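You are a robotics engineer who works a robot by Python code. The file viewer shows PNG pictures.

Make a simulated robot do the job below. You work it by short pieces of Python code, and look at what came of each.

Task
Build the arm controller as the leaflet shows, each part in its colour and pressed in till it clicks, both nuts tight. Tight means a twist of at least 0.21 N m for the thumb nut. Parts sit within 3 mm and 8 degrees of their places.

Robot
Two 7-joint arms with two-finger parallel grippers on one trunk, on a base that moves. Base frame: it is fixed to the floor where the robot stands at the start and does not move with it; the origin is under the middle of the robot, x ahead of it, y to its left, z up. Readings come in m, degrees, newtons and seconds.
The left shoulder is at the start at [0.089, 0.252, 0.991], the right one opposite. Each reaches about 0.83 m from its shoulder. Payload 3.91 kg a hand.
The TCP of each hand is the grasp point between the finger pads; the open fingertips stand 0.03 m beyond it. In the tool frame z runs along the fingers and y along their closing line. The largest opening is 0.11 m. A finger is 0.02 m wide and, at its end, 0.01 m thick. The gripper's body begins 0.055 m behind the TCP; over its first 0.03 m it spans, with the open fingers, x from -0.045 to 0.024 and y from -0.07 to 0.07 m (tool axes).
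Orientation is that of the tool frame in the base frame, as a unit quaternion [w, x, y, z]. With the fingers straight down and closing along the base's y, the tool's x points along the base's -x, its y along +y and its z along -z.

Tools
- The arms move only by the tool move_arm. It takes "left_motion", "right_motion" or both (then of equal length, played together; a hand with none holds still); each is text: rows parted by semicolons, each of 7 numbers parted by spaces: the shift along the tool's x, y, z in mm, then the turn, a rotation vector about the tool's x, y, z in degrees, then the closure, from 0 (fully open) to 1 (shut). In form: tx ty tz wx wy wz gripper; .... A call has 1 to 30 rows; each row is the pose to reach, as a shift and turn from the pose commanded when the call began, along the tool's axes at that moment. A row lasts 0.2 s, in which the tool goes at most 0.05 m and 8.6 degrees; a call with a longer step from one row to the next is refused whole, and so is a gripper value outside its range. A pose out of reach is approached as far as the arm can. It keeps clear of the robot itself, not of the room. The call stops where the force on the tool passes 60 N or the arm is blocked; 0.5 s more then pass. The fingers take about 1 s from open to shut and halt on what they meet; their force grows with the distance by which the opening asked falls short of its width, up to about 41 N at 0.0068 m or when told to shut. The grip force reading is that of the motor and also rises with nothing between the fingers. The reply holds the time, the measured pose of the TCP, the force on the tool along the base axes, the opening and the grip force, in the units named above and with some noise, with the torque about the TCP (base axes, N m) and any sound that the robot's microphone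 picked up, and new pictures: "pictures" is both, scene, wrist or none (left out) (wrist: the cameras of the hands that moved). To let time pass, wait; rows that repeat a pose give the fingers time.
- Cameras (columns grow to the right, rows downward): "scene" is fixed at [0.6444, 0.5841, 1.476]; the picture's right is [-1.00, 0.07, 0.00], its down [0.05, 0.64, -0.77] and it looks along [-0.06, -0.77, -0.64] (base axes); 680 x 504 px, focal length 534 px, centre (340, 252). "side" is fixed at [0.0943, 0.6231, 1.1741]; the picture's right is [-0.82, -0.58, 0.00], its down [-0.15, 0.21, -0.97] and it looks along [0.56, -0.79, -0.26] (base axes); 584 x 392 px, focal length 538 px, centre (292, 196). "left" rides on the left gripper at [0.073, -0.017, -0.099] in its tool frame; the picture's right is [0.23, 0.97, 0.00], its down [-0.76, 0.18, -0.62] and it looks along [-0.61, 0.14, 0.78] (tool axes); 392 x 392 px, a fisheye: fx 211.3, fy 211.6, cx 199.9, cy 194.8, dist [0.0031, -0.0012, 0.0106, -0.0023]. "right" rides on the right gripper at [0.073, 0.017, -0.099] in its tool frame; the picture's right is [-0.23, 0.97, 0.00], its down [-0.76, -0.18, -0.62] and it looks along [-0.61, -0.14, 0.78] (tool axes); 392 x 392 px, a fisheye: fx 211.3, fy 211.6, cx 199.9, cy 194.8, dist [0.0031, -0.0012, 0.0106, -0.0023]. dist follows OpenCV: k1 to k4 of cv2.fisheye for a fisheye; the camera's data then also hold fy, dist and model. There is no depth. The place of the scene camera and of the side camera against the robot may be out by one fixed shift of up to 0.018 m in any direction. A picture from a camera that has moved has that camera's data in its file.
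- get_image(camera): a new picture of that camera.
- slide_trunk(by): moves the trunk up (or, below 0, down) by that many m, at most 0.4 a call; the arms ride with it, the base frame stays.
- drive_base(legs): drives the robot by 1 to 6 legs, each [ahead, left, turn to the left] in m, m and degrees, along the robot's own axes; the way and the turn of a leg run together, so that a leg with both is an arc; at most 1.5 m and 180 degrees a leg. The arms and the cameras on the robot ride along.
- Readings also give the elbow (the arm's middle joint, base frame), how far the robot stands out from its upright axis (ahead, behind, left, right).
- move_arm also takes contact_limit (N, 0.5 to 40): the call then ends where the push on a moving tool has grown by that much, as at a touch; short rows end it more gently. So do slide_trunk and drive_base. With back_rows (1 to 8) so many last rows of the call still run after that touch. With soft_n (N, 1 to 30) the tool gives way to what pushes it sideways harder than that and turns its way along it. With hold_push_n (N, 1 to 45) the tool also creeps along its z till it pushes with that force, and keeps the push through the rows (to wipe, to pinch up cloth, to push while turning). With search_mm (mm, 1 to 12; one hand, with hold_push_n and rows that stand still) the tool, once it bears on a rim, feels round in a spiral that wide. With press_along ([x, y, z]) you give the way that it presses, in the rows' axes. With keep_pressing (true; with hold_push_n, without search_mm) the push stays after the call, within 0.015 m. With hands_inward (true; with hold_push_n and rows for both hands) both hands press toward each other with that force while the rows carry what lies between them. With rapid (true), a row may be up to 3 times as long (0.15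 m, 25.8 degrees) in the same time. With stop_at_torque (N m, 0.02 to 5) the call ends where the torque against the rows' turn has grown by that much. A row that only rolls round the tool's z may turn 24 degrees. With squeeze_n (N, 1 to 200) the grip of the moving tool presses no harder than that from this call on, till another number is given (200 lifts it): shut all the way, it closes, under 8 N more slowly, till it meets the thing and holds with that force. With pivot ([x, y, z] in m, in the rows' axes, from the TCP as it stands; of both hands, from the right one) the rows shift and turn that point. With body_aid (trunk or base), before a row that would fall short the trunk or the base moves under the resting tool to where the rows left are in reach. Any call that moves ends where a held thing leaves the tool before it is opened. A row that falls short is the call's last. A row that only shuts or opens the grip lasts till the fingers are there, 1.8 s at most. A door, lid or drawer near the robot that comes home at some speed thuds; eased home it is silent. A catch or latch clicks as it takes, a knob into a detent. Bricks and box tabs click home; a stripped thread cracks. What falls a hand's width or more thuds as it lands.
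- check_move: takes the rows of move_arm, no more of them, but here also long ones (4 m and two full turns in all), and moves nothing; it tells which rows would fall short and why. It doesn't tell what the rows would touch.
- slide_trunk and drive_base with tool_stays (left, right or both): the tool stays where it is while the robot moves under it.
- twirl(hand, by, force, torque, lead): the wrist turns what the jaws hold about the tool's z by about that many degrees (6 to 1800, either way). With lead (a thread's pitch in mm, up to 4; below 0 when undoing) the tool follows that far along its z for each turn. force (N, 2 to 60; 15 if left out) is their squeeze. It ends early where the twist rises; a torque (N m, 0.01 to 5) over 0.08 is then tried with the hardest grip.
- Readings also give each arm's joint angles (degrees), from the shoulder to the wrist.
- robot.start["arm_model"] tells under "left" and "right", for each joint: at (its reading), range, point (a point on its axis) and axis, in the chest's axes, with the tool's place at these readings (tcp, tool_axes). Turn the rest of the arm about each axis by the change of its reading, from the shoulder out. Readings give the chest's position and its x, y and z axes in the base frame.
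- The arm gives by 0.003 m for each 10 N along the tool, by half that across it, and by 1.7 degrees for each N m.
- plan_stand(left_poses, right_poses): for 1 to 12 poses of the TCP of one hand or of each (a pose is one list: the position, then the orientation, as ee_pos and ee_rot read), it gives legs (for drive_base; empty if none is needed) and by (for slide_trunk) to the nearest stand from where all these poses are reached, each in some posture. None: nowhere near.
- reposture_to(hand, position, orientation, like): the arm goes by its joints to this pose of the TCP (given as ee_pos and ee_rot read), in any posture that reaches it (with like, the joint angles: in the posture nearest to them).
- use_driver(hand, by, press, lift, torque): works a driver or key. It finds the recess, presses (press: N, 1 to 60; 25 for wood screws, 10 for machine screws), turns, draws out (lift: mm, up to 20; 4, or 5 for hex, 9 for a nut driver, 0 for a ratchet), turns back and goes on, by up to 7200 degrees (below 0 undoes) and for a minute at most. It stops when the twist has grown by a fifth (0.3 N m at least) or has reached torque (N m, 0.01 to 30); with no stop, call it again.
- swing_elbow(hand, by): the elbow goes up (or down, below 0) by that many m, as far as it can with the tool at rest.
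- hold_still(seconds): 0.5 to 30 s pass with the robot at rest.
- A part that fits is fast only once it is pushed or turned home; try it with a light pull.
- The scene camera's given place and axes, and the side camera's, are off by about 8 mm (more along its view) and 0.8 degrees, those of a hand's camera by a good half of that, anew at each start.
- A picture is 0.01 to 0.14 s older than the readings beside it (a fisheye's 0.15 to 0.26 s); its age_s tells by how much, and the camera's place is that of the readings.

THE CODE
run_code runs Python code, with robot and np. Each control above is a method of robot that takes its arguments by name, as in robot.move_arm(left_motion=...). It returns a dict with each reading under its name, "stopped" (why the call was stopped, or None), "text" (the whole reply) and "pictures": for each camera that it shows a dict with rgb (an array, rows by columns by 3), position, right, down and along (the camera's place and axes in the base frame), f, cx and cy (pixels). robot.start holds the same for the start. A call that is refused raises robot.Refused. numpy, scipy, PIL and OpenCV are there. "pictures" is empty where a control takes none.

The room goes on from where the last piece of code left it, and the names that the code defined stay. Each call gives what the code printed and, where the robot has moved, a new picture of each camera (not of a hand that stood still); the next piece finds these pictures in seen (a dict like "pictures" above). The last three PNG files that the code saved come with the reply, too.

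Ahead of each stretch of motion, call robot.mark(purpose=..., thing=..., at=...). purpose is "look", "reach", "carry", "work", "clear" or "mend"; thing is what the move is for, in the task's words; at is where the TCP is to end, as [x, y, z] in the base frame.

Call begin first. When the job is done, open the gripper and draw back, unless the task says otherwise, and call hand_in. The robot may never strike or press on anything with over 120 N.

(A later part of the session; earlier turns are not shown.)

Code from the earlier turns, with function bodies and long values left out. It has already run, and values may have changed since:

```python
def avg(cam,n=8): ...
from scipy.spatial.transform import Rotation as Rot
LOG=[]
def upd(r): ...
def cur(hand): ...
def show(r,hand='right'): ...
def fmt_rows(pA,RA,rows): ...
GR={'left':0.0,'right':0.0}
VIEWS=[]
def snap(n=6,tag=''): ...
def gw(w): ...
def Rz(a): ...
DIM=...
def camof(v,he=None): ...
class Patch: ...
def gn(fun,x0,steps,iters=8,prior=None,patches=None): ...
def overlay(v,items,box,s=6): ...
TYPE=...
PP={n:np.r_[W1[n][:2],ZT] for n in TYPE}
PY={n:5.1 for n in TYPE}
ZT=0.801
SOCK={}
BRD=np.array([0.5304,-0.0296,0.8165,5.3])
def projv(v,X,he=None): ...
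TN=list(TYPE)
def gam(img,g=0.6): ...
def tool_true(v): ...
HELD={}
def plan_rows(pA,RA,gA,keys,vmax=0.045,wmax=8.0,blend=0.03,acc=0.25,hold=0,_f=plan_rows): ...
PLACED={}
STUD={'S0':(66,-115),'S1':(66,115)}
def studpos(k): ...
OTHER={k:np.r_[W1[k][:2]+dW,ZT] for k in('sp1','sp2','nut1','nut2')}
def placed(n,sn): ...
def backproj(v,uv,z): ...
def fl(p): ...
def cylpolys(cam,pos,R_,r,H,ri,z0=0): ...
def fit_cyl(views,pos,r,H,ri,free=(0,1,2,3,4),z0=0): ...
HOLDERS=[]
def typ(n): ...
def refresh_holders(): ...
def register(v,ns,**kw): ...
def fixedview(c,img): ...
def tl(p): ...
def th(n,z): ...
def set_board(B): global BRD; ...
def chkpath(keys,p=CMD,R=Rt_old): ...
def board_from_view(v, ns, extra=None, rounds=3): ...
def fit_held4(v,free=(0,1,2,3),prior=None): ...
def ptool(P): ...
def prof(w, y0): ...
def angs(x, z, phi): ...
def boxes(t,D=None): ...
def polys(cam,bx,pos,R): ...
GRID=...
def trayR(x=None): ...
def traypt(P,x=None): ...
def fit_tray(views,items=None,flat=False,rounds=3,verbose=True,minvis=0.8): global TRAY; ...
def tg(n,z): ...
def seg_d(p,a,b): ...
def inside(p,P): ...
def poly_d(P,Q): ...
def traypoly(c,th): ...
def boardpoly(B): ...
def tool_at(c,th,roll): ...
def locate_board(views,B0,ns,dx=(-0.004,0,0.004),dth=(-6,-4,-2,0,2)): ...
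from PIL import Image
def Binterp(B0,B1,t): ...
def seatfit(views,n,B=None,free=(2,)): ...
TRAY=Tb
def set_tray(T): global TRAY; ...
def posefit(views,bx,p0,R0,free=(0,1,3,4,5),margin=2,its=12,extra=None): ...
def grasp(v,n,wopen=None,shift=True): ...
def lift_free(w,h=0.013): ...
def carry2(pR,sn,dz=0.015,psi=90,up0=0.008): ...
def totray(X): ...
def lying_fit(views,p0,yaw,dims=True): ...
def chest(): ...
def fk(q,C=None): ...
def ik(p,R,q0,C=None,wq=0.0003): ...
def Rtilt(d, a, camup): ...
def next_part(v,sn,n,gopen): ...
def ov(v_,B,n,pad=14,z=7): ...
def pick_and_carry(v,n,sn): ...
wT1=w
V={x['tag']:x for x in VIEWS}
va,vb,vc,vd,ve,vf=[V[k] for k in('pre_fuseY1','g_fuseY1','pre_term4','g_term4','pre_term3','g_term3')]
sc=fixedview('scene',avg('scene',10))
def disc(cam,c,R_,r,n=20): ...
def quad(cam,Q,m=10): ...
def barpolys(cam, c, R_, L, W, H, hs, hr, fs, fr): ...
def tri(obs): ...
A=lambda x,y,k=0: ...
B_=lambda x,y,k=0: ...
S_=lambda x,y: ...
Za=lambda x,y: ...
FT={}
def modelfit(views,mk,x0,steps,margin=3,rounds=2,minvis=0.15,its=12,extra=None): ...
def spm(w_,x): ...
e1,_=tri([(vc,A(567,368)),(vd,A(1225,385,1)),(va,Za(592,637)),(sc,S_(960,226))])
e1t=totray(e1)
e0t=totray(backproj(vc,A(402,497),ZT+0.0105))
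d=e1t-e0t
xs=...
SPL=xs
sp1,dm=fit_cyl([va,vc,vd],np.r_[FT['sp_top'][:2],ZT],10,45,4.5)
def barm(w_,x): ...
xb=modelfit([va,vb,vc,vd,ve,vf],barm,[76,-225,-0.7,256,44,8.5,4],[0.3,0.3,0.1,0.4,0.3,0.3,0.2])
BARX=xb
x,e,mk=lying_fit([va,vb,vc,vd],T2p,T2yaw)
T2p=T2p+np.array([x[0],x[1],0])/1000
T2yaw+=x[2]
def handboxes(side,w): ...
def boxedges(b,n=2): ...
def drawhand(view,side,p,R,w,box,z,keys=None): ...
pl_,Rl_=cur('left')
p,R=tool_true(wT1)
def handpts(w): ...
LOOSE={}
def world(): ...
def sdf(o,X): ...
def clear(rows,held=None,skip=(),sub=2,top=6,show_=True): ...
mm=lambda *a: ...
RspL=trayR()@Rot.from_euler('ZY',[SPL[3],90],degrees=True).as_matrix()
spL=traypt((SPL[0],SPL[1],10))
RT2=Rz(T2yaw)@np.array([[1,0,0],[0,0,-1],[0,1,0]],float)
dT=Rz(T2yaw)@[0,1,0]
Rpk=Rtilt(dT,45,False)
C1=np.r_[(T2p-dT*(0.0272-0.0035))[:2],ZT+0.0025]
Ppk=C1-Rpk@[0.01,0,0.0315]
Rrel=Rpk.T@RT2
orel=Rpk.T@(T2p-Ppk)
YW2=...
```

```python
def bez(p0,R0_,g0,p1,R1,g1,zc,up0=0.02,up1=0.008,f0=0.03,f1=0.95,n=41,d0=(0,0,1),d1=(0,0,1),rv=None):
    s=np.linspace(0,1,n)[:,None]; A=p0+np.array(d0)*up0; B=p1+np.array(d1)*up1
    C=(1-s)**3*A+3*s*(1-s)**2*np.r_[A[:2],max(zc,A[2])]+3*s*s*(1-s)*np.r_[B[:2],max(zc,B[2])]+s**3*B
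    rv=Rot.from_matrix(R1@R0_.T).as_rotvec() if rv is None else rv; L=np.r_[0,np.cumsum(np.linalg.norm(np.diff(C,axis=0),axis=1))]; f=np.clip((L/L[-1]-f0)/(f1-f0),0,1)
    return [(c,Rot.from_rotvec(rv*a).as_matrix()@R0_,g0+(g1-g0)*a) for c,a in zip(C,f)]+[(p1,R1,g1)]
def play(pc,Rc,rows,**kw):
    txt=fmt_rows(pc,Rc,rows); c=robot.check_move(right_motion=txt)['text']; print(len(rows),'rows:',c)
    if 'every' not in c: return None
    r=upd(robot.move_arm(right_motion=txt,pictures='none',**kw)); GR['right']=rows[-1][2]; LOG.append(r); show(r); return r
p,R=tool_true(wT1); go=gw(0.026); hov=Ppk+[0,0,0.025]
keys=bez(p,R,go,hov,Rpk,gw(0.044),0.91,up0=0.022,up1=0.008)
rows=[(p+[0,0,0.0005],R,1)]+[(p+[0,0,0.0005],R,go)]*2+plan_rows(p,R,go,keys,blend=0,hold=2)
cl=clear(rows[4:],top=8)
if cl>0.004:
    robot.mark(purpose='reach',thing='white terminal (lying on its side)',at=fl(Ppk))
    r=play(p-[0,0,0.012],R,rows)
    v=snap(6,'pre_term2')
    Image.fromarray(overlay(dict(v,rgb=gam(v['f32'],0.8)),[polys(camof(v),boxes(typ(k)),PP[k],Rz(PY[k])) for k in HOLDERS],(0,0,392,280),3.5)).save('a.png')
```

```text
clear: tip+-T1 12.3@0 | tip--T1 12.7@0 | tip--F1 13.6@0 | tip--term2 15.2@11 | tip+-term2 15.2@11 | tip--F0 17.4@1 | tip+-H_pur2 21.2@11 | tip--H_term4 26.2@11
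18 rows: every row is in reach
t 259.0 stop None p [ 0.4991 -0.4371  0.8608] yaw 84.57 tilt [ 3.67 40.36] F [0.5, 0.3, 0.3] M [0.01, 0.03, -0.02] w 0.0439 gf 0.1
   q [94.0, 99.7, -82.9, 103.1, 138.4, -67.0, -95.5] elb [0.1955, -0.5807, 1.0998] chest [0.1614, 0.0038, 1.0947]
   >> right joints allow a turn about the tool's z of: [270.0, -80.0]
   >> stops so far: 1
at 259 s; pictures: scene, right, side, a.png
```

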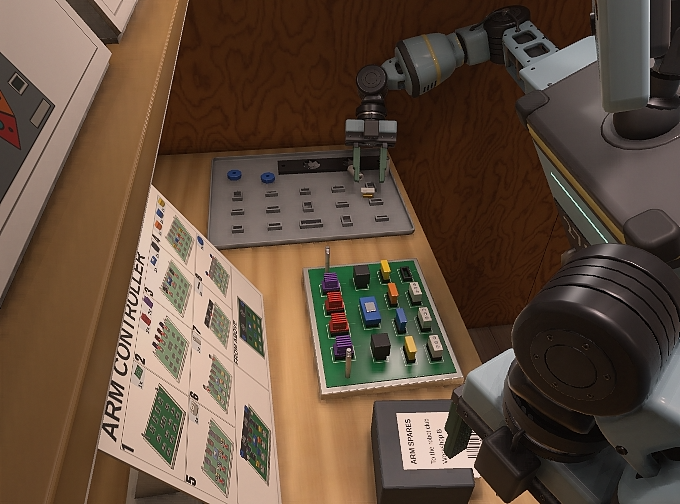

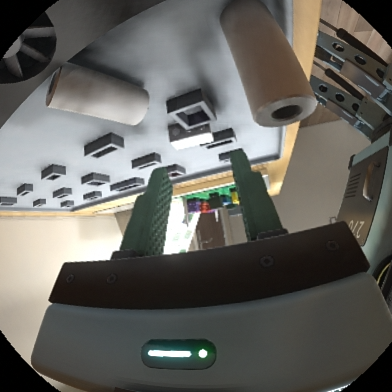

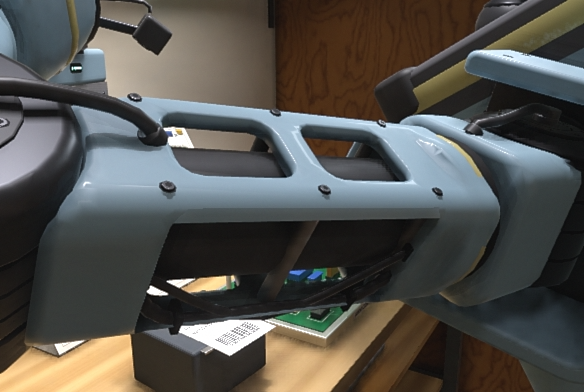

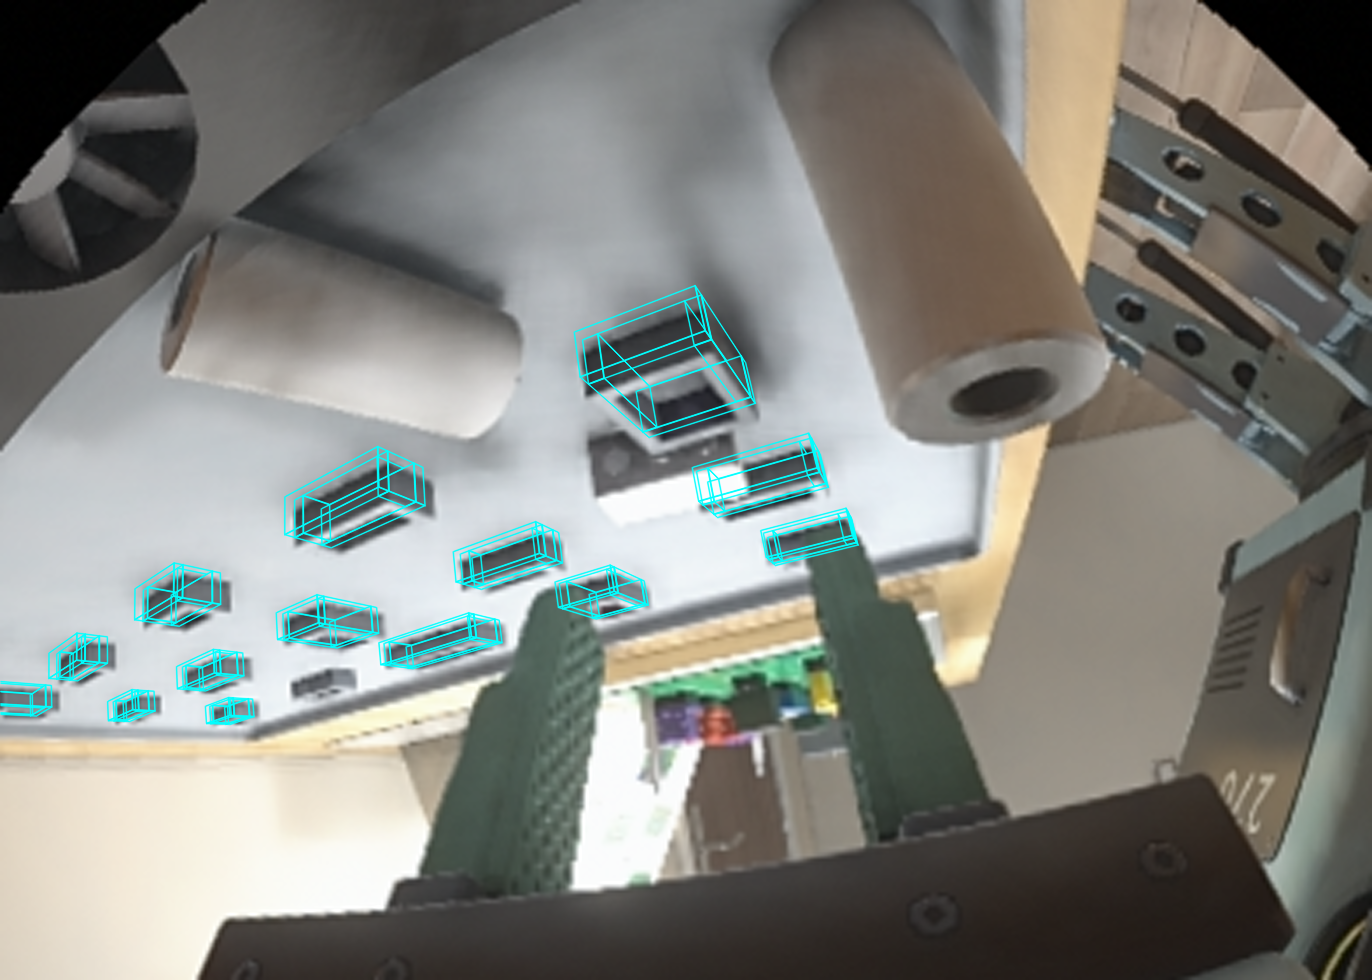

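```python
refresh_holders()
ns=[h for h in HOLDERS if h not in('H_term2','H_fuseB')]
register(v,ns,sp=0.003,sr=0.2,rounds=3,store=False); p,R=tool_true(v); print(p,hov,np.degrees(Rot.from_matrix(R@Rpk.T).as_rotvec()))
TB=[(0,0,22.5,8,1.2,9.5,0),(0,0,29.8,13.8,9.5,27.2,1)]
def loosepolys(v): 
    c=camof(v); return [polys(c,TB,T2p,RT2),cylpolys(c,OTHER['sp1'],np.eye(3),10,45,4.5),cylpolys(c,spL-RspL[:,2]*0.0225,RspL,10,45,4.5)]
def fingerpolys(v):
    p,R=tool_true(v); return [(k,projv(v,e@R.T+p)) for k,b in handboxes('right',v['width']).items() if k in('f1','f2') for e in boxedges(b)]
Image.fromarray(overlay(dict(v,rgb=gam(v['f32'],0.8)),[polys(camof(v),boxes(typ(k)),PP[k],Rz(PY[k])) for k in HOLDERS]+loosepolys(v)+[fingerpolys(v)],(40,0,320,210),5)).save('a.png')
```

```text
reg pre_term2 d [-0.7 -3.9 -2.1] [ 0.15  0.03 -0.1 ] H_fuseY1(0.2,-0.1) H_fuseY2(-0.0,-0.1) H_fuseO(-0.0,-0.1) H_term1(-0.0,0.1) H_term3(-0.2,-0.0) H_term4(-0.1,-0.0) H_rel1(-0.1,0.2) H_rel2(0.0,-0.0) H_ctrl(-0.0,0.0) H_red1(0.0,-0.0) H_red2(0.2,0.0) H_pur1(0.1,0.0) H_pur2(-0.0,0.0)
[ 0.5008 -0.4388  0.8606] [ 0.5024 -0.4375  0.8592] [ 0.2021  0.1808 -0.2514]
at 259 s; pictures: a.png
```

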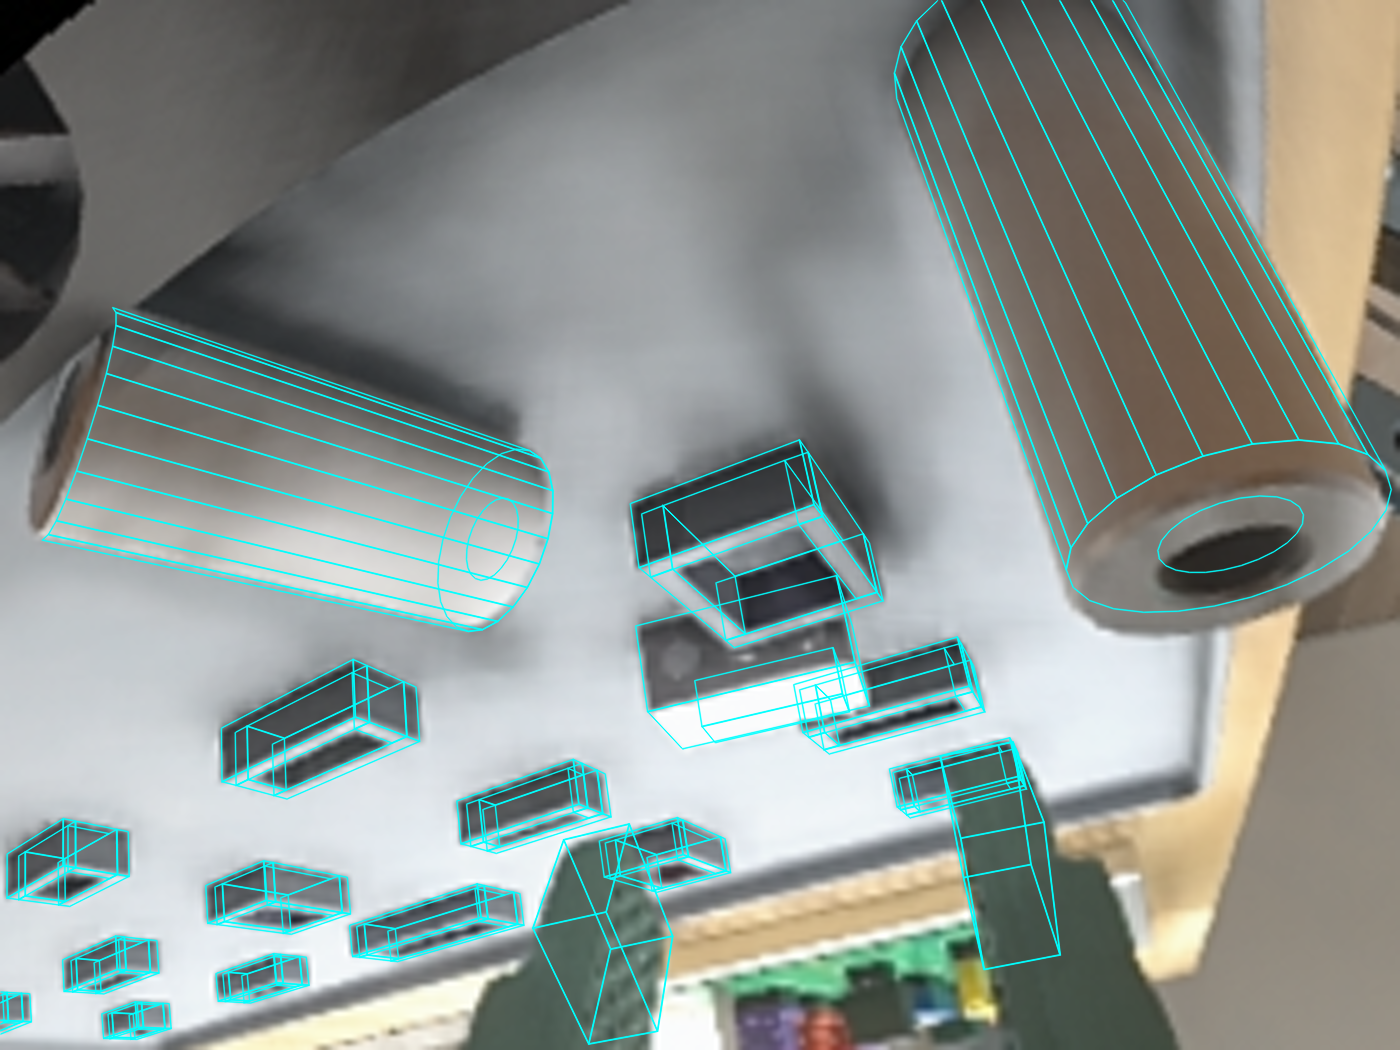

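```python
g=gw(0.044); p,R=tool_true(v)
rows=[(Ppk+[0,0,z],Rpk,g) for z in(0.019,0.012,0.006,0.002,0.0003,0.0003)]
r=play(p,R,rows,contact_limit=5)
w=snap(6,'a_term2'); register(w,[h for h in ns if h not in('H_red1',)],sp=0.003,sr=0.2,rounds=3,store=False,init=v['dpose']); p,R=tool_true(w); print((p-Ppk)*1000,np.degrees(Rot.from_matrix(R@Rpk.T).as_rotvec()))
clear([(p,R,g),(p,R,gw(0.03))])
Image.fromarray(overlay(dict(w,rgb=gam(w['f32'],0.8)),[polys(camof(w),boxes(typ(k)),PP[k],Rz(PY[k])) for k in ns]+loosepolys(w)[:1]+[fingerpolys(w)],(120,100,280,220),8)).save('a.png')
```

```text
6 rows: every row is in reach
t 260.6 stop None p [ 0.5013 -0.4369  0.8361] yaw 84.44 tilt [ 4.28 40.28] F [-0.2, 0.3, -0.2] M [-0.04, 0.04, 0.01] w 0.0439 gf 0.0
   q [92.2, 98.0, -85.3, 101.6, 139.0, -63.8, -99.0] elb [0.2058, -0.58, 1.0973] chest [0.1614, 0.0037, 1.0947]
   >> right joints allow a turn about the tool's z of: [270.0, -70.0]
   >> stops so far: 1
reg a_term2 d [-2.9 -2.8 -1.6] [-0.08  0.08 -0.13] H_fuseY2(0.0,0.0) H_fuseO(-0.1,0.0) H_term1(-0.1,0.0) H_term3(-0.1,0.0) H_term4(0.1,-0.0) H_rel1(0.1,-0.2) H_rel2(0.0,0.0) H_red2(-0.1,0.0) H_pur1(0.2,0.0) H_pur2(-0.0,0.0)
[-0.2772 -0.6835  1.315 ] [ 0.0024 -0.2727 -0.2573]
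clear: tip--term2 -0.1@1 | tip+-term2 0.0@1 | tip+-H_pur2 2.5@1 | tip+-tray 3.7@0 | tip--tray 3.9@1 | tip+-table 6.0@0
at 261 s; pictures: scene, right, side, a.png
```

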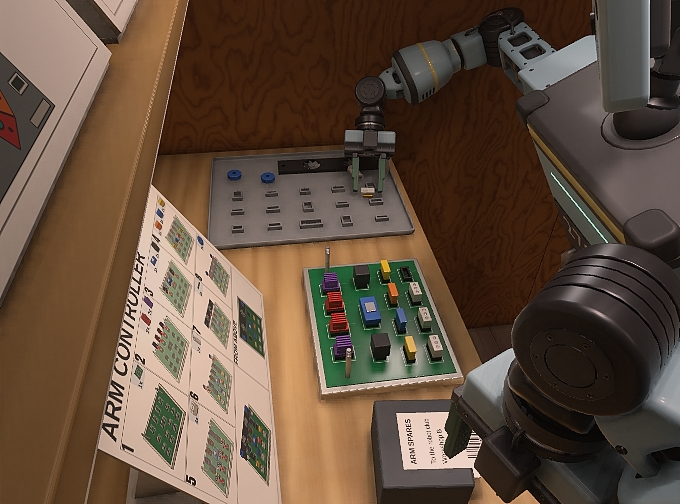

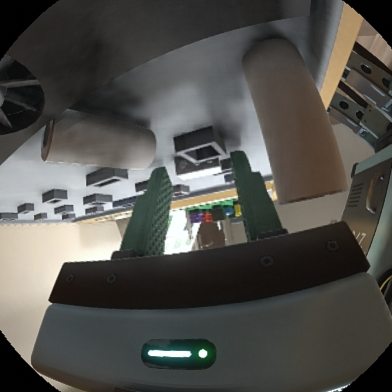

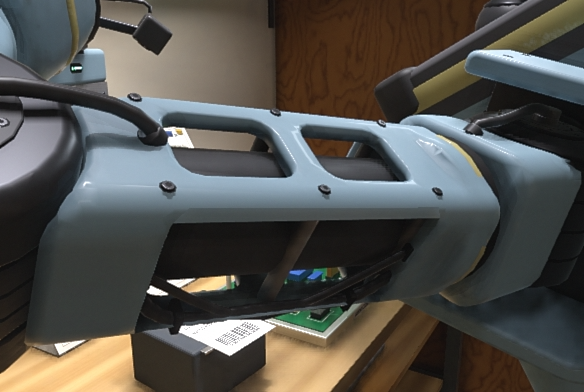

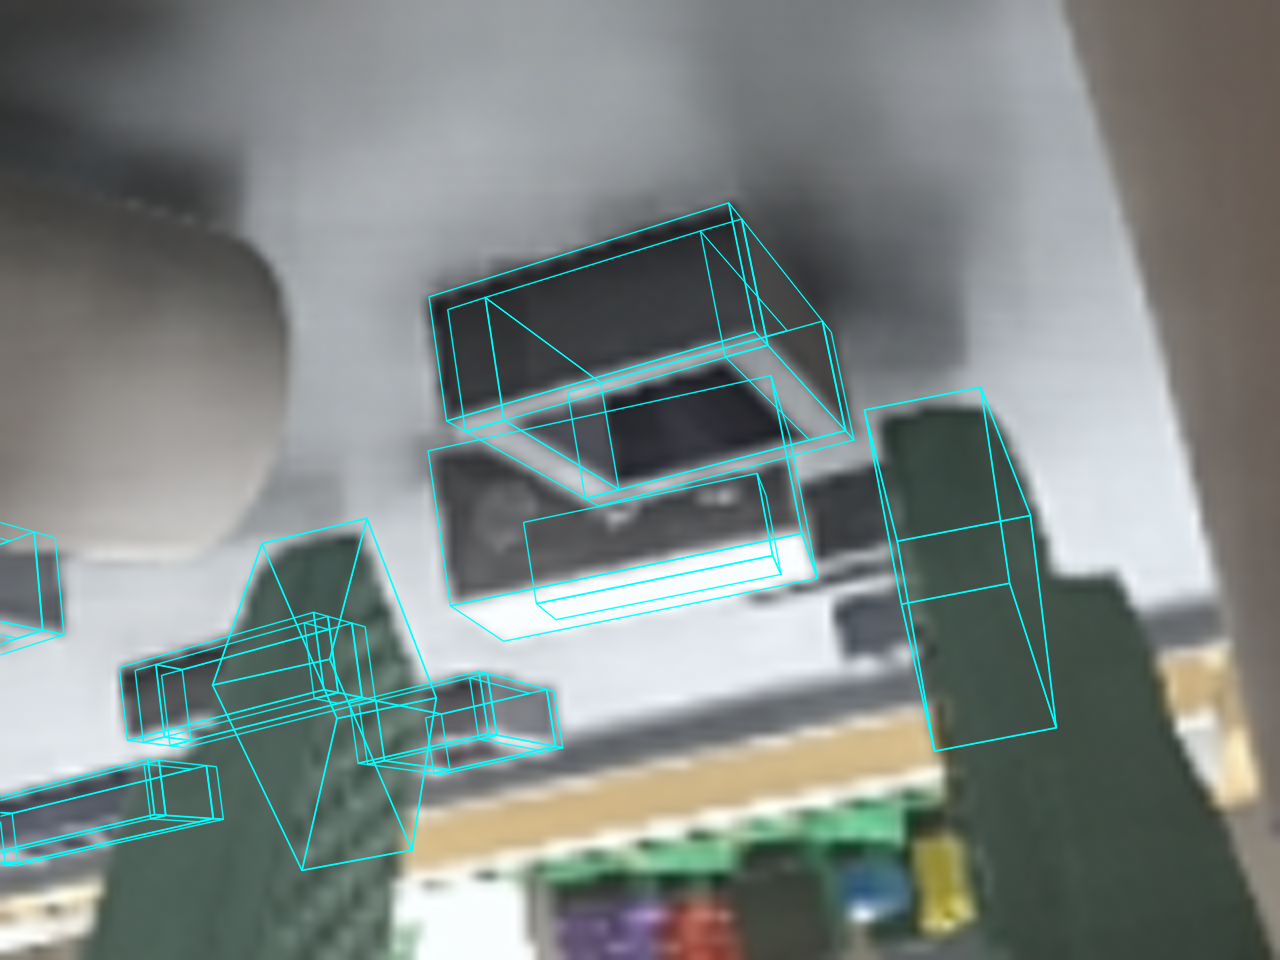

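```python
tg=Ppk+[0,0.0003,-0.0002]
r=play(p,R,[(tg,Rpk,g),(tg,Rpk,g),(tg,Rpk,1)])
w=snap(6,'g_term2'); register(w,[h for h in ns if h not in('H_red1','H_ctrl','H_fuseY1')],sp=0.003,sr=0.2,rounds=3,store=False,init=V['pre_term4']['dpose']*0+VIEWS[-2]['dpose']); p,R=tool_true(w); print((p-Ppk)*1000,np.degrees(Rot.from_matrix(R@Rpk.T).as_rotvec()))
clear([(p,R,gw(0.03))])
Image.fromarray(overlay(dict(w,rgb=gam(w['f32'],0.8)),[polys(camof(w),boxes(typ(k)),PP[k],Rz(PY[k])) for k in ['H_pur2']]+loosepolys(w)[:1],(120,100,280,220),8)).save('a.png')
```

```text
3 rows: every row is in reach
t 261.7 stop None p [ 0.5013 -0.4373  0.8335] yaw 84.98 tilt [ 3.44 40.31] F [0.9, 0.4, 0.7] M [-0.02, 0.02, 0.01] w 0.0286 gf 40.4
   q [92.0, 97.6, -85.1, 101.3, 138.7, -64.4, -98.8] elb [0.2088, -0.5801, 1.0927] chest [0.1615, 0.0037, 1.0947]
   >> right joints allow a turn about the tool's z of: [270.0, -70.0]
   >> stops so far: 1
reg g_term2 d [-1.9 -2.9 -2.3] [ 0.09  0.04 -0.09] H_fuseY2(-0.1,-0.0) H_fuseO(0.0,-0.2) H_term1(-0.3,0.1) H_term3(-0.2,-0.0) H_term4(-0.0,0.0) H_rel1(0.2,0.0) H_rel2(-0.0,0.0) H_red2(0.2,0.0) H_pur1(0.1,0.0) H_pur2(0.0,-0.0)
[-0.0369  0.3297 -0.8496] [0.067  0.2143 0.1695]
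clear: tip--term2 -0.2@0 | tip+-term2 0.2@0 | tip--tray 1.6@0 | tip+-tray 1.7@0 | tip+-H_pur2 1.7@0 | tip--table 3.9@0
at 262 s; pictures: scene, right, side, a.png
```

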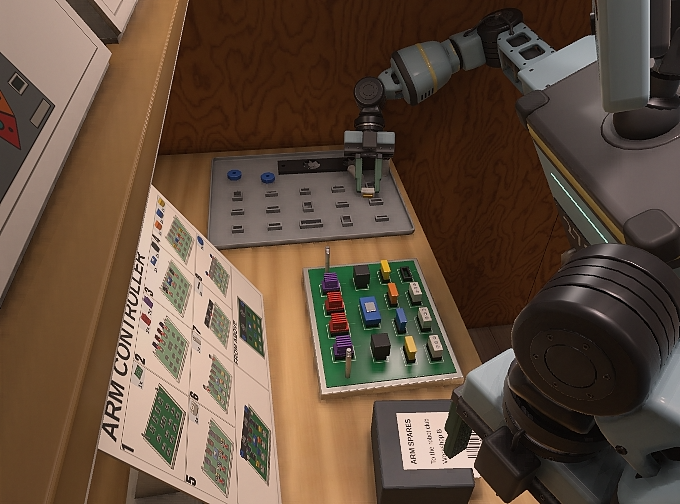

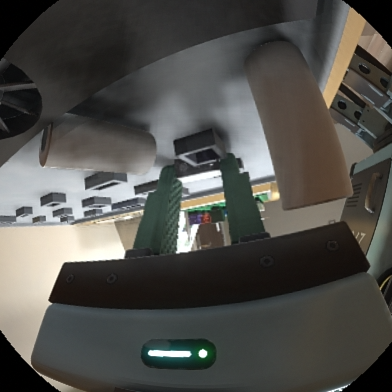

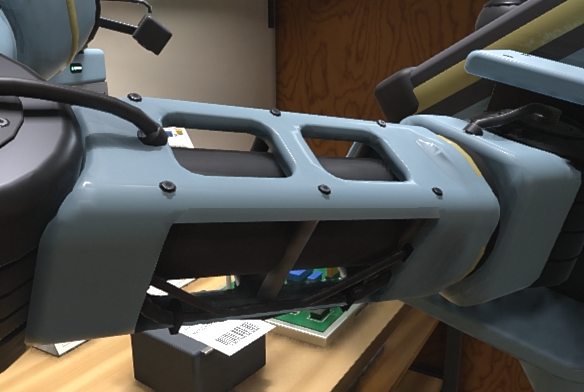

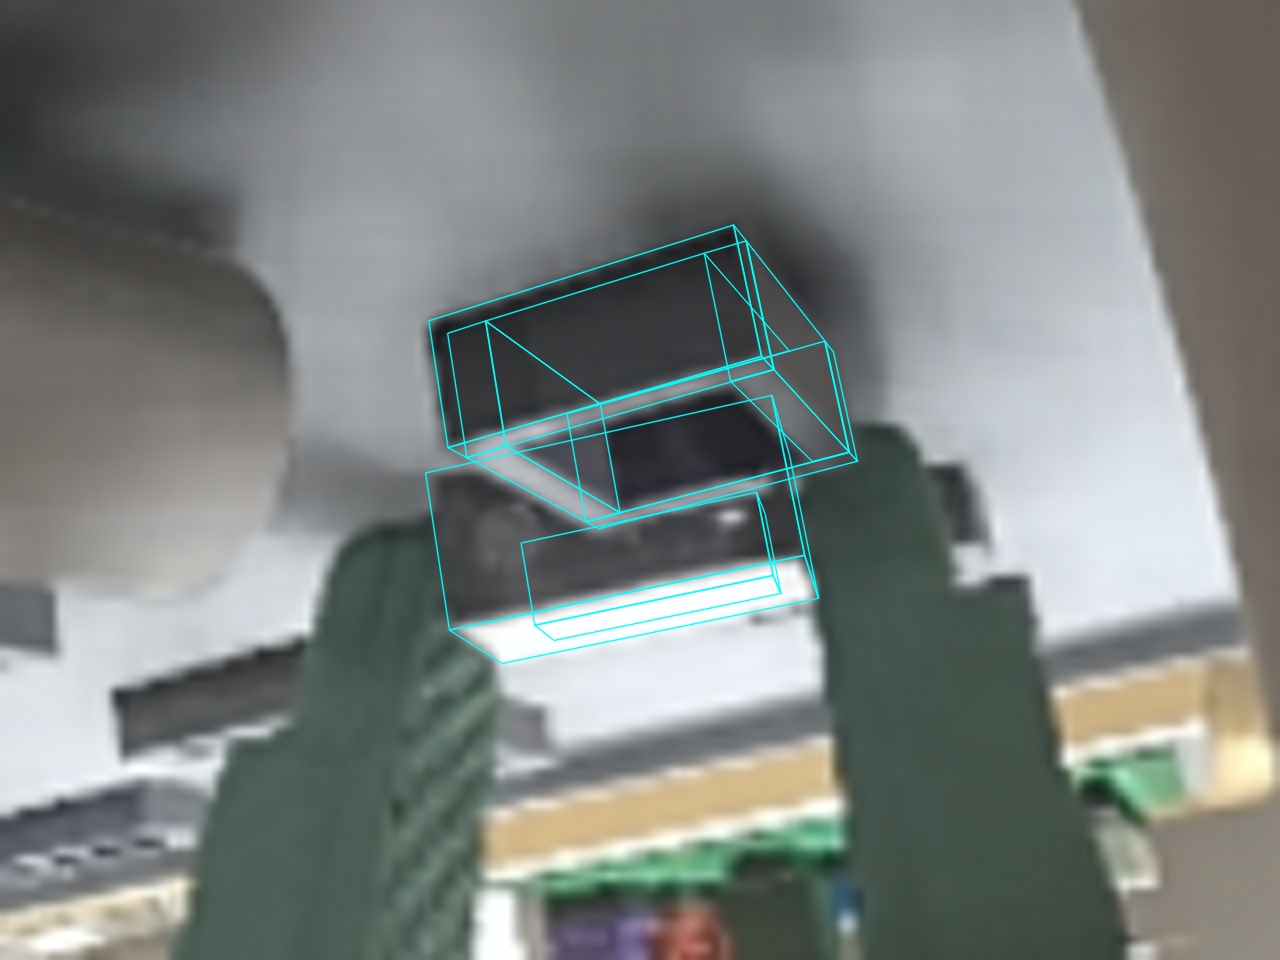

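```python
Rrel=R.T@RT2; orel=R.T@(T2p-p); print(Rrel.round(3),orel*1000)
ex_=np.array([0,np.sign(Rrel[1,0]),0.]); ez_=Rrel[:,2]*[1,0,1]; ez_/=np.linalg.norm(ez_); Rrel=np.c_[ex_,np.cross(ez_,ex_),ez_]; orel[1]=0.00025
LOOSE.pop('term2')
def boxpts(lo,hi,st=0.003):
    g=[np.linspace(a,b,int(np.ceil((b-a)/st))+1) for a,b in zip(lo,hi)]; return np.stack(np.meshgrid(*g,indexing='ij'),-1).reshape(-1,3)
heldT=(np.vstack([boxpts(mm(-15,-7,9.5),mm(15,7,27.3)),boxpts(mm(-11,-4,0),mm(11,4,9.5))])@Rrel.T+orel,0.0286)
Rpl=Rz(BRD[3]+YW2)@Rrel.T; Ppl=PP['T0']-Rpl@orel
p1=p+[0,0,0.013]
keys=bez(p1,R,1,Ppl+[0,0,0.016],Rpl,1,0.94,up0=0.015,up1=0.012,f0=0.03,f1=0.92)
rows=plan_rows(p1,R,1,keys,blend=0,hold=2); cl=clear([(p1,R,1)]+rows,held=heldT,top=8)
print([np.round(a[1][:,2],2).tolist() for a in rows[::3]])
print(robot.check_move(right_motion=fmt_rows(p,R,[(p1,R,1)]+rows))['text'],len(rows))
if cl>0.004:
    HELD.clear(); HELD.update(n='term2')
    robot.mark(purpose='carry',thing='white terminal',at=fl(Ppl))
    pR,ok=lift_free(w); print(ok)
    if ok:
        r=play(p1,R,rows)
        v=snap(6,'h_term2')
        Image.fromarray(overlay(dict(v,rgb=gam(v['f32'],0.7)),[polys(camof(v),boxes(typ(k)),PP[k],Rz(PY[k])) for k in SOCK],(0,0,392,280),3.5)).save('a.png')
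```

```text
[[-0.001 -0.708  0.707]
 [-1.     0.004  0.003]
 [-0.005 -0.707 -0.708]] [-10.2753  -0.2732  44.2535]
clear: held-H_pur2 5.1@0 | held-T0 7.5@19 | held-H_term2 9.8@0 | tip+-H_pur2 10.8@0 | held-tray 12.9@0 | fin--F0 14.5@19 | fin+-F0 14.5@19 | tip--F0 14.5@19
[[0.06, 0.71, -0.71], [0.03, 0.58, -0.82], [-0.08, 0.37, -0.93], [-0.25, 0.17, -0.95], [-0.46, 0.02, -0.89], [-0.66, -0.06, -0.75], [-0.7, -0.06, -0.71]]
every row is in reach 21
t 262.7 stop None p [ 0.5009 -0.4373  0.8468] yaw 84.98 tilt [ 3.44 40.31] F [-1.1, -0.3, 0.9] M [0.0, 0.0, -0.01] w 0.0286 gf 41.1
   q [92.5, 98.6, -83.6, 102.3, 138.4, -65.6, -97.1] elb [0.2032, -0.5829, 1.0982] chest [0.1614, 0.0038, 1.0947]
   >> right joints allow a turn about the tool's z of: [270.0, -70.0]
   >> stops so far: 1
True
21 rows: every row is in reach
t 267.1 stop None p [ 0.4871 -0.1295  0.8713] yaw 4.92 tilt [-40.23  -3.61] F [0.5, 0.3, 0.2] M [-0.01, 0.02, 0.02] w 0.0286 gf 40.9
   q [113.2, 35.5, -93.0, 101.8, 123.4, -102.5, 68.3] elb [0.4937, -0.3945, 1.0437] chest [0.1613, 0.0035, 1.0947]
   >> right joints allow a turn about the tool's z of: [130.0, -240.0]
   >> stops so far: 1
at 267 s; pictures: scene, right, side, a.png
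```

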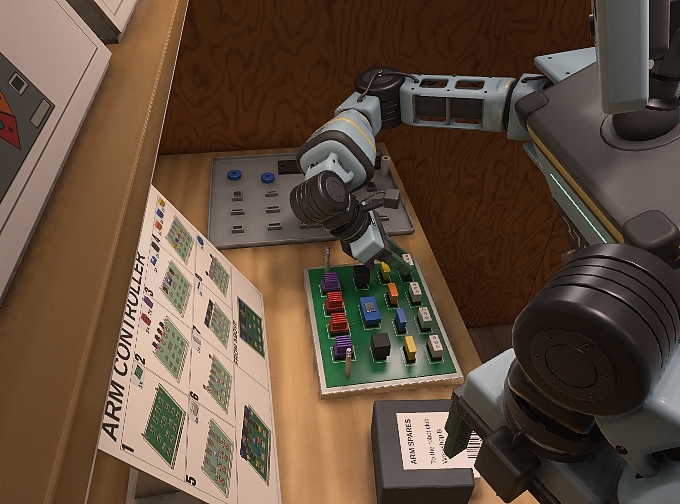

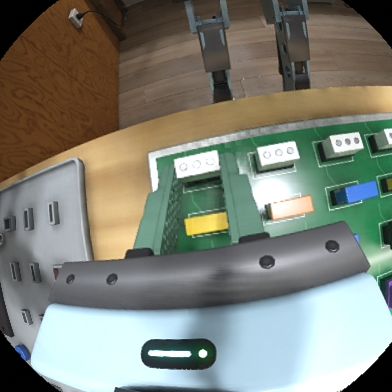

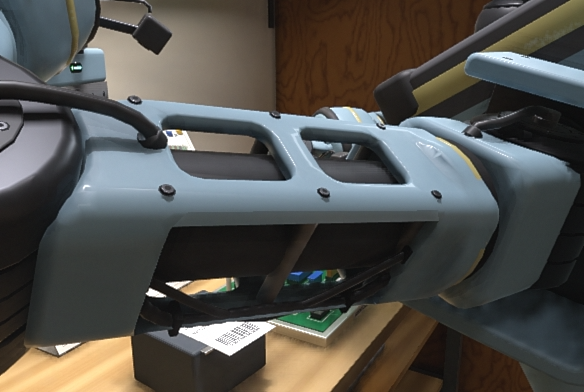

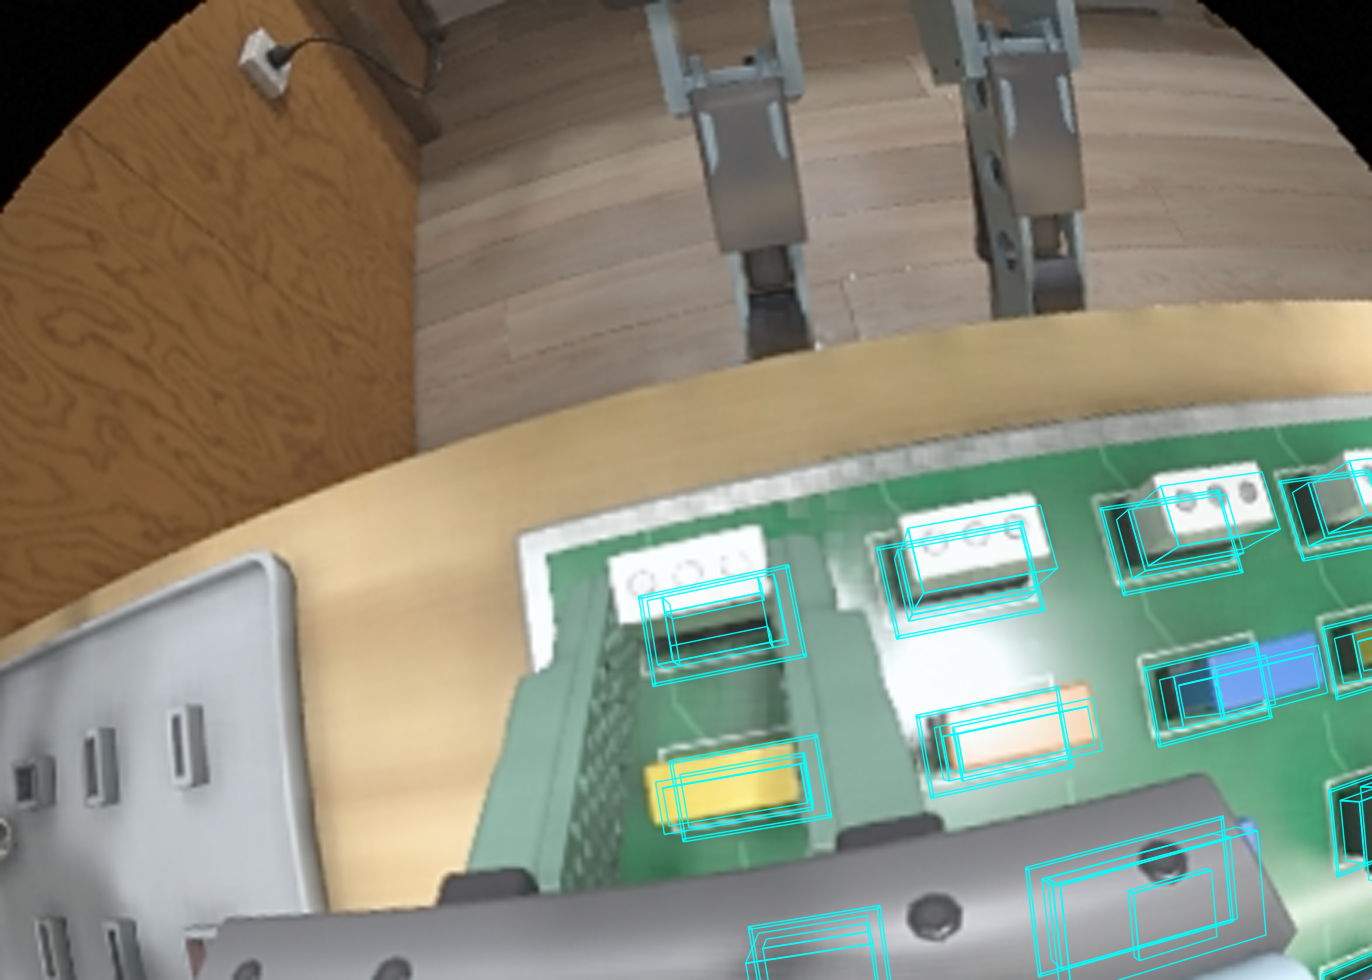

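```python
nsb=['T1','T2','F0','F1','F2']
register(v,nsb+['H_fuseB','H_term2'],sp=0.003,sr=0.2,rounds=3,store=False,minvis=0.5)
p,R=tool_true(v)
def term_err(v,o_=None,R_=None):
    p,R=tool_true(v); o_=orel if o_ is None else o_; R_=Rrel if R_ is None else R_
    d=Rz(BRD[3]).T@(p+R@o_-PP['T0'])*1000; e=Rz(BRD[3]).T@np.degrees(Rot.from_matrix(R@R_@Rz(BRD[3]+YW2).T).as_rotvec()); print('pin - socket',d.round(2),'rot',e.round(2)); return d
term_err(v)
def heldm(w_,x):
    p,R=tool_true(v); Rw=R@Rrel; c=p+R@orel+Rw@mm(0,0,27.2)
    Q=Rot.from_rotvec(Rz(BRD[3])@[0,x[3],0],degrees=True).as_matrix()@Rw
    return polys(camof(w_),TB,c+Rz(BRD[3])@x[:3]/1000-Q@mm(0,0,27.2),Q)
sc=fixedview('scene',avg('scene',10))
Image.fromarray(overlay(dict(v,rgb=gam(v['f32'],0.9)),[polys(camof(v),boxes(typ(k)),PP[k],Rz(PY[k])) for k in nsb+['T0']]+[heldm(v,np.zeros(4))],(160,125,330,245),8)).save('a.png')
Image.fromarray(np.hstack([overlay(dict(sc,rgb=gam(sc['f32'],0.6)),pl,(380,240,430,310),14) for pl in([heldm(sc,np.zeros(4)),polys(camof(sc),boxes('sT'),PP['T0'],Rz(BRD[3]))],[])])).save('b.png')
Image.fromarray(overlay(dict(v,rgb=gam(v['f32'],0.9)),[],(160,135,240,205),14)).save('c.png')
```

```text
reg h_term2 d [ 2.5  1.  -1. ] [ 0.23 -0.03 -0.01] T1(0.0,0.2) T2(0.0,-0.2) F0(-0.1,-0.1) F1(0.0,0.0) F2(-0.0,-0.0) H_fuseB(0.1,0.2) H_term2(-0.0,-0.2)
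pin - socket [ 0.41  2.03 14.37] rot [-0.1  -0.23  0.01]
at 267 s; pictures: a.png, b.png, c.png
```

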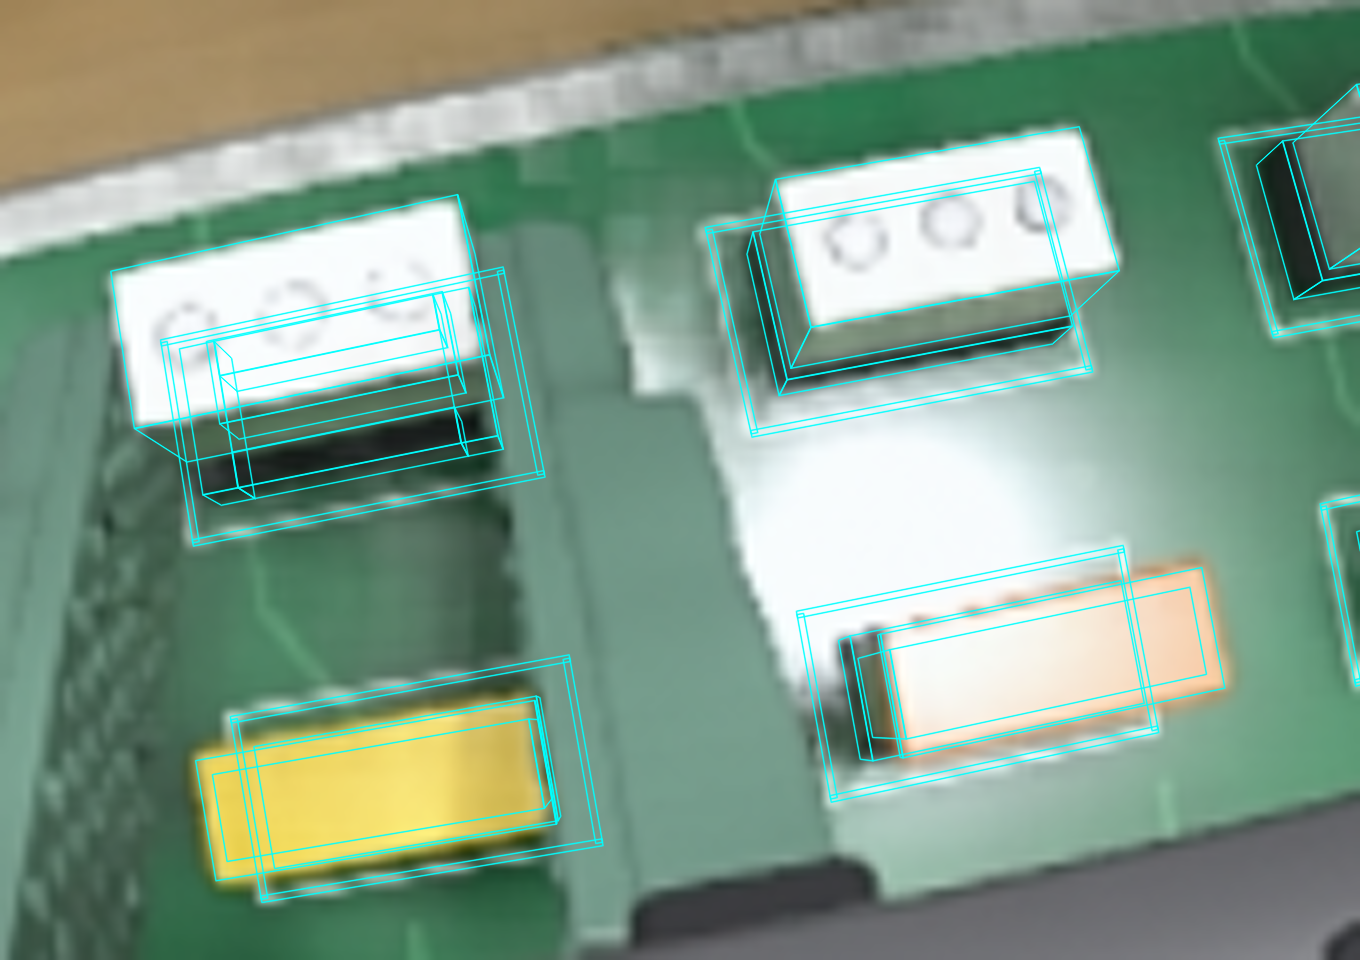

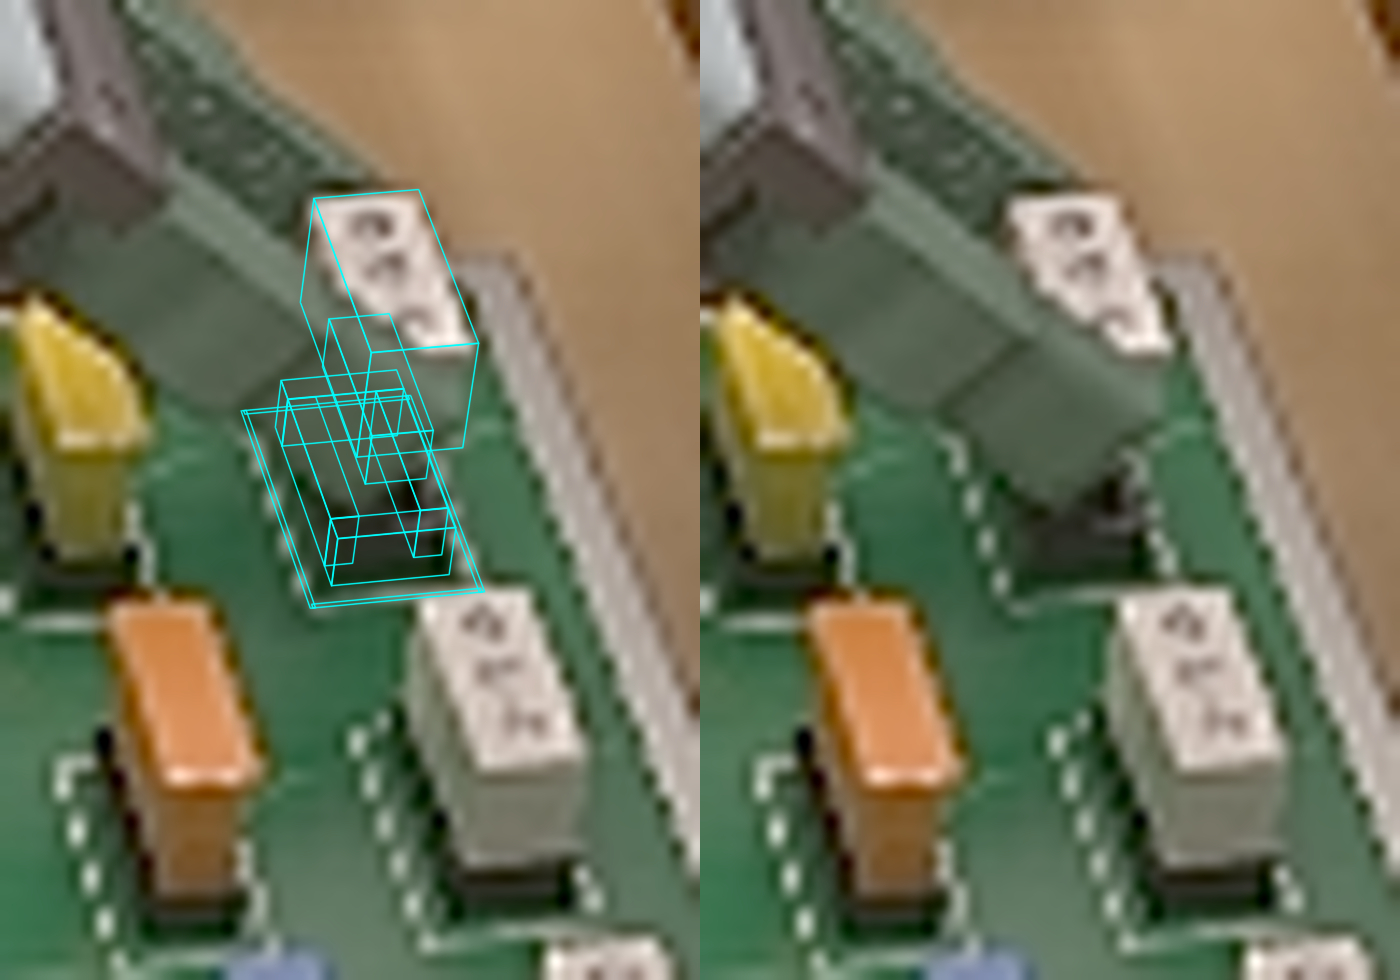

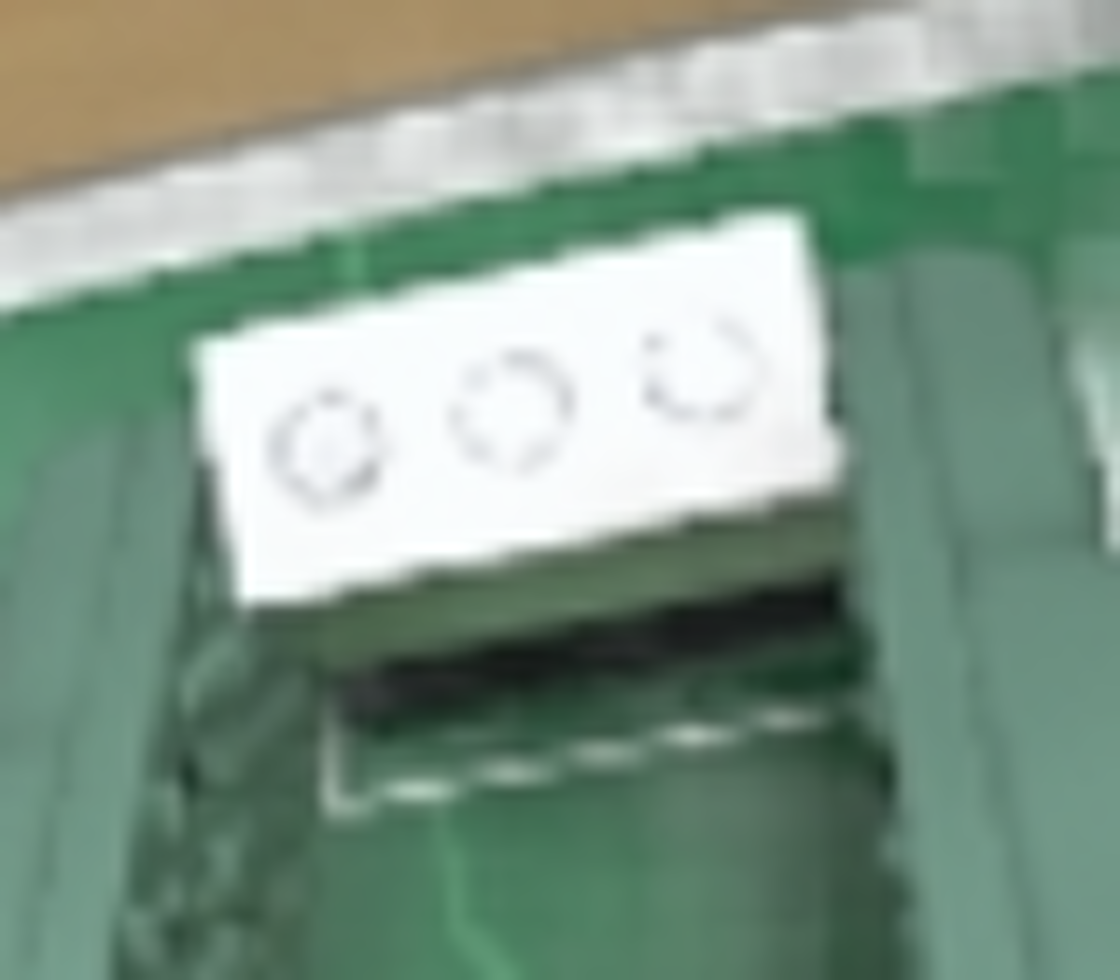

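```python
p,R=tool_true(v)
robot.mark(purpose='work',thing='press the white terminal into its socket',at=fl(Ppl))
rows=[(Ppl+[0,0,z],Rpl,1) for z in(0.0125,0.011,0.008,0.005,0.002)]
r=play(p,R,rows,contact_limit=12)
w=snap(5,'i_term2'); register(w,nsb+['H_fuseB','H_term2'],sp=0.003,sr=0.2,rounds=3,store=False,minvis=0.5,init=v['dpose']); d=term_err(w)
p,R=tool_true(w); clear([(p,R,gw(0.0286)),(p-[0,0,d[2]/1000+0.0004],R,gw(0.0286))])
Image.fromarray(overlay(dict(w,rgb=gam(w['f32'],0.9)),[polys(camof(w),TB,p+R@orel,R@Rrel),polys(camof(w),boxes('sT'),PP['T0'],Rz(BRD[3]))],(160,135,240,205),12)).save('a.png')
```

```text
5 rows: every row is in reach
t 268.4 stop None p [ 0.4878 -0.1318  0.8616] yaw 5.03 tilt [-40.69  -3.67] F [-2.6, -1.1, 6.0] M [-0.05, 0.24, 0.01] w 0.0286 gf 41.1
   q [111.9, 35.6, -93.4, 101.0, 122.6, -102.4, 67.3] elb [0.492, -0.3928, 1.0388] chest [0.1598, 0.0042, 1.0943]
   >> right joints allow a turn about the tool's z of: [130.0, -240.0]
   >> stops so far: 1
reg i_term2 d [ 2.5  0.9 -0. ] [ 0.21 -0.05 -0.06] T1(0.1,0.1) T2(-0.0,-0.1) F0(-0.2,-0.1) F1(0.1,-0.0) F2(0.0,0.1) H_fuseB(0.2,0.1) H_term2(-0.1,-0.1)
pin - socket [-0.42 -0.43  6.31] rot [-0.03  0.43  0.08]
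clear: tip+-T0 0.7@1 | tip--T0 0.7@1 | fin--F0 2.9@1 | fin+-F0 2.9@1 | nub-M0 8.7@1 | tip+-board 8.7@1
at 268 s; pictures: scene, right, side, a.png
```

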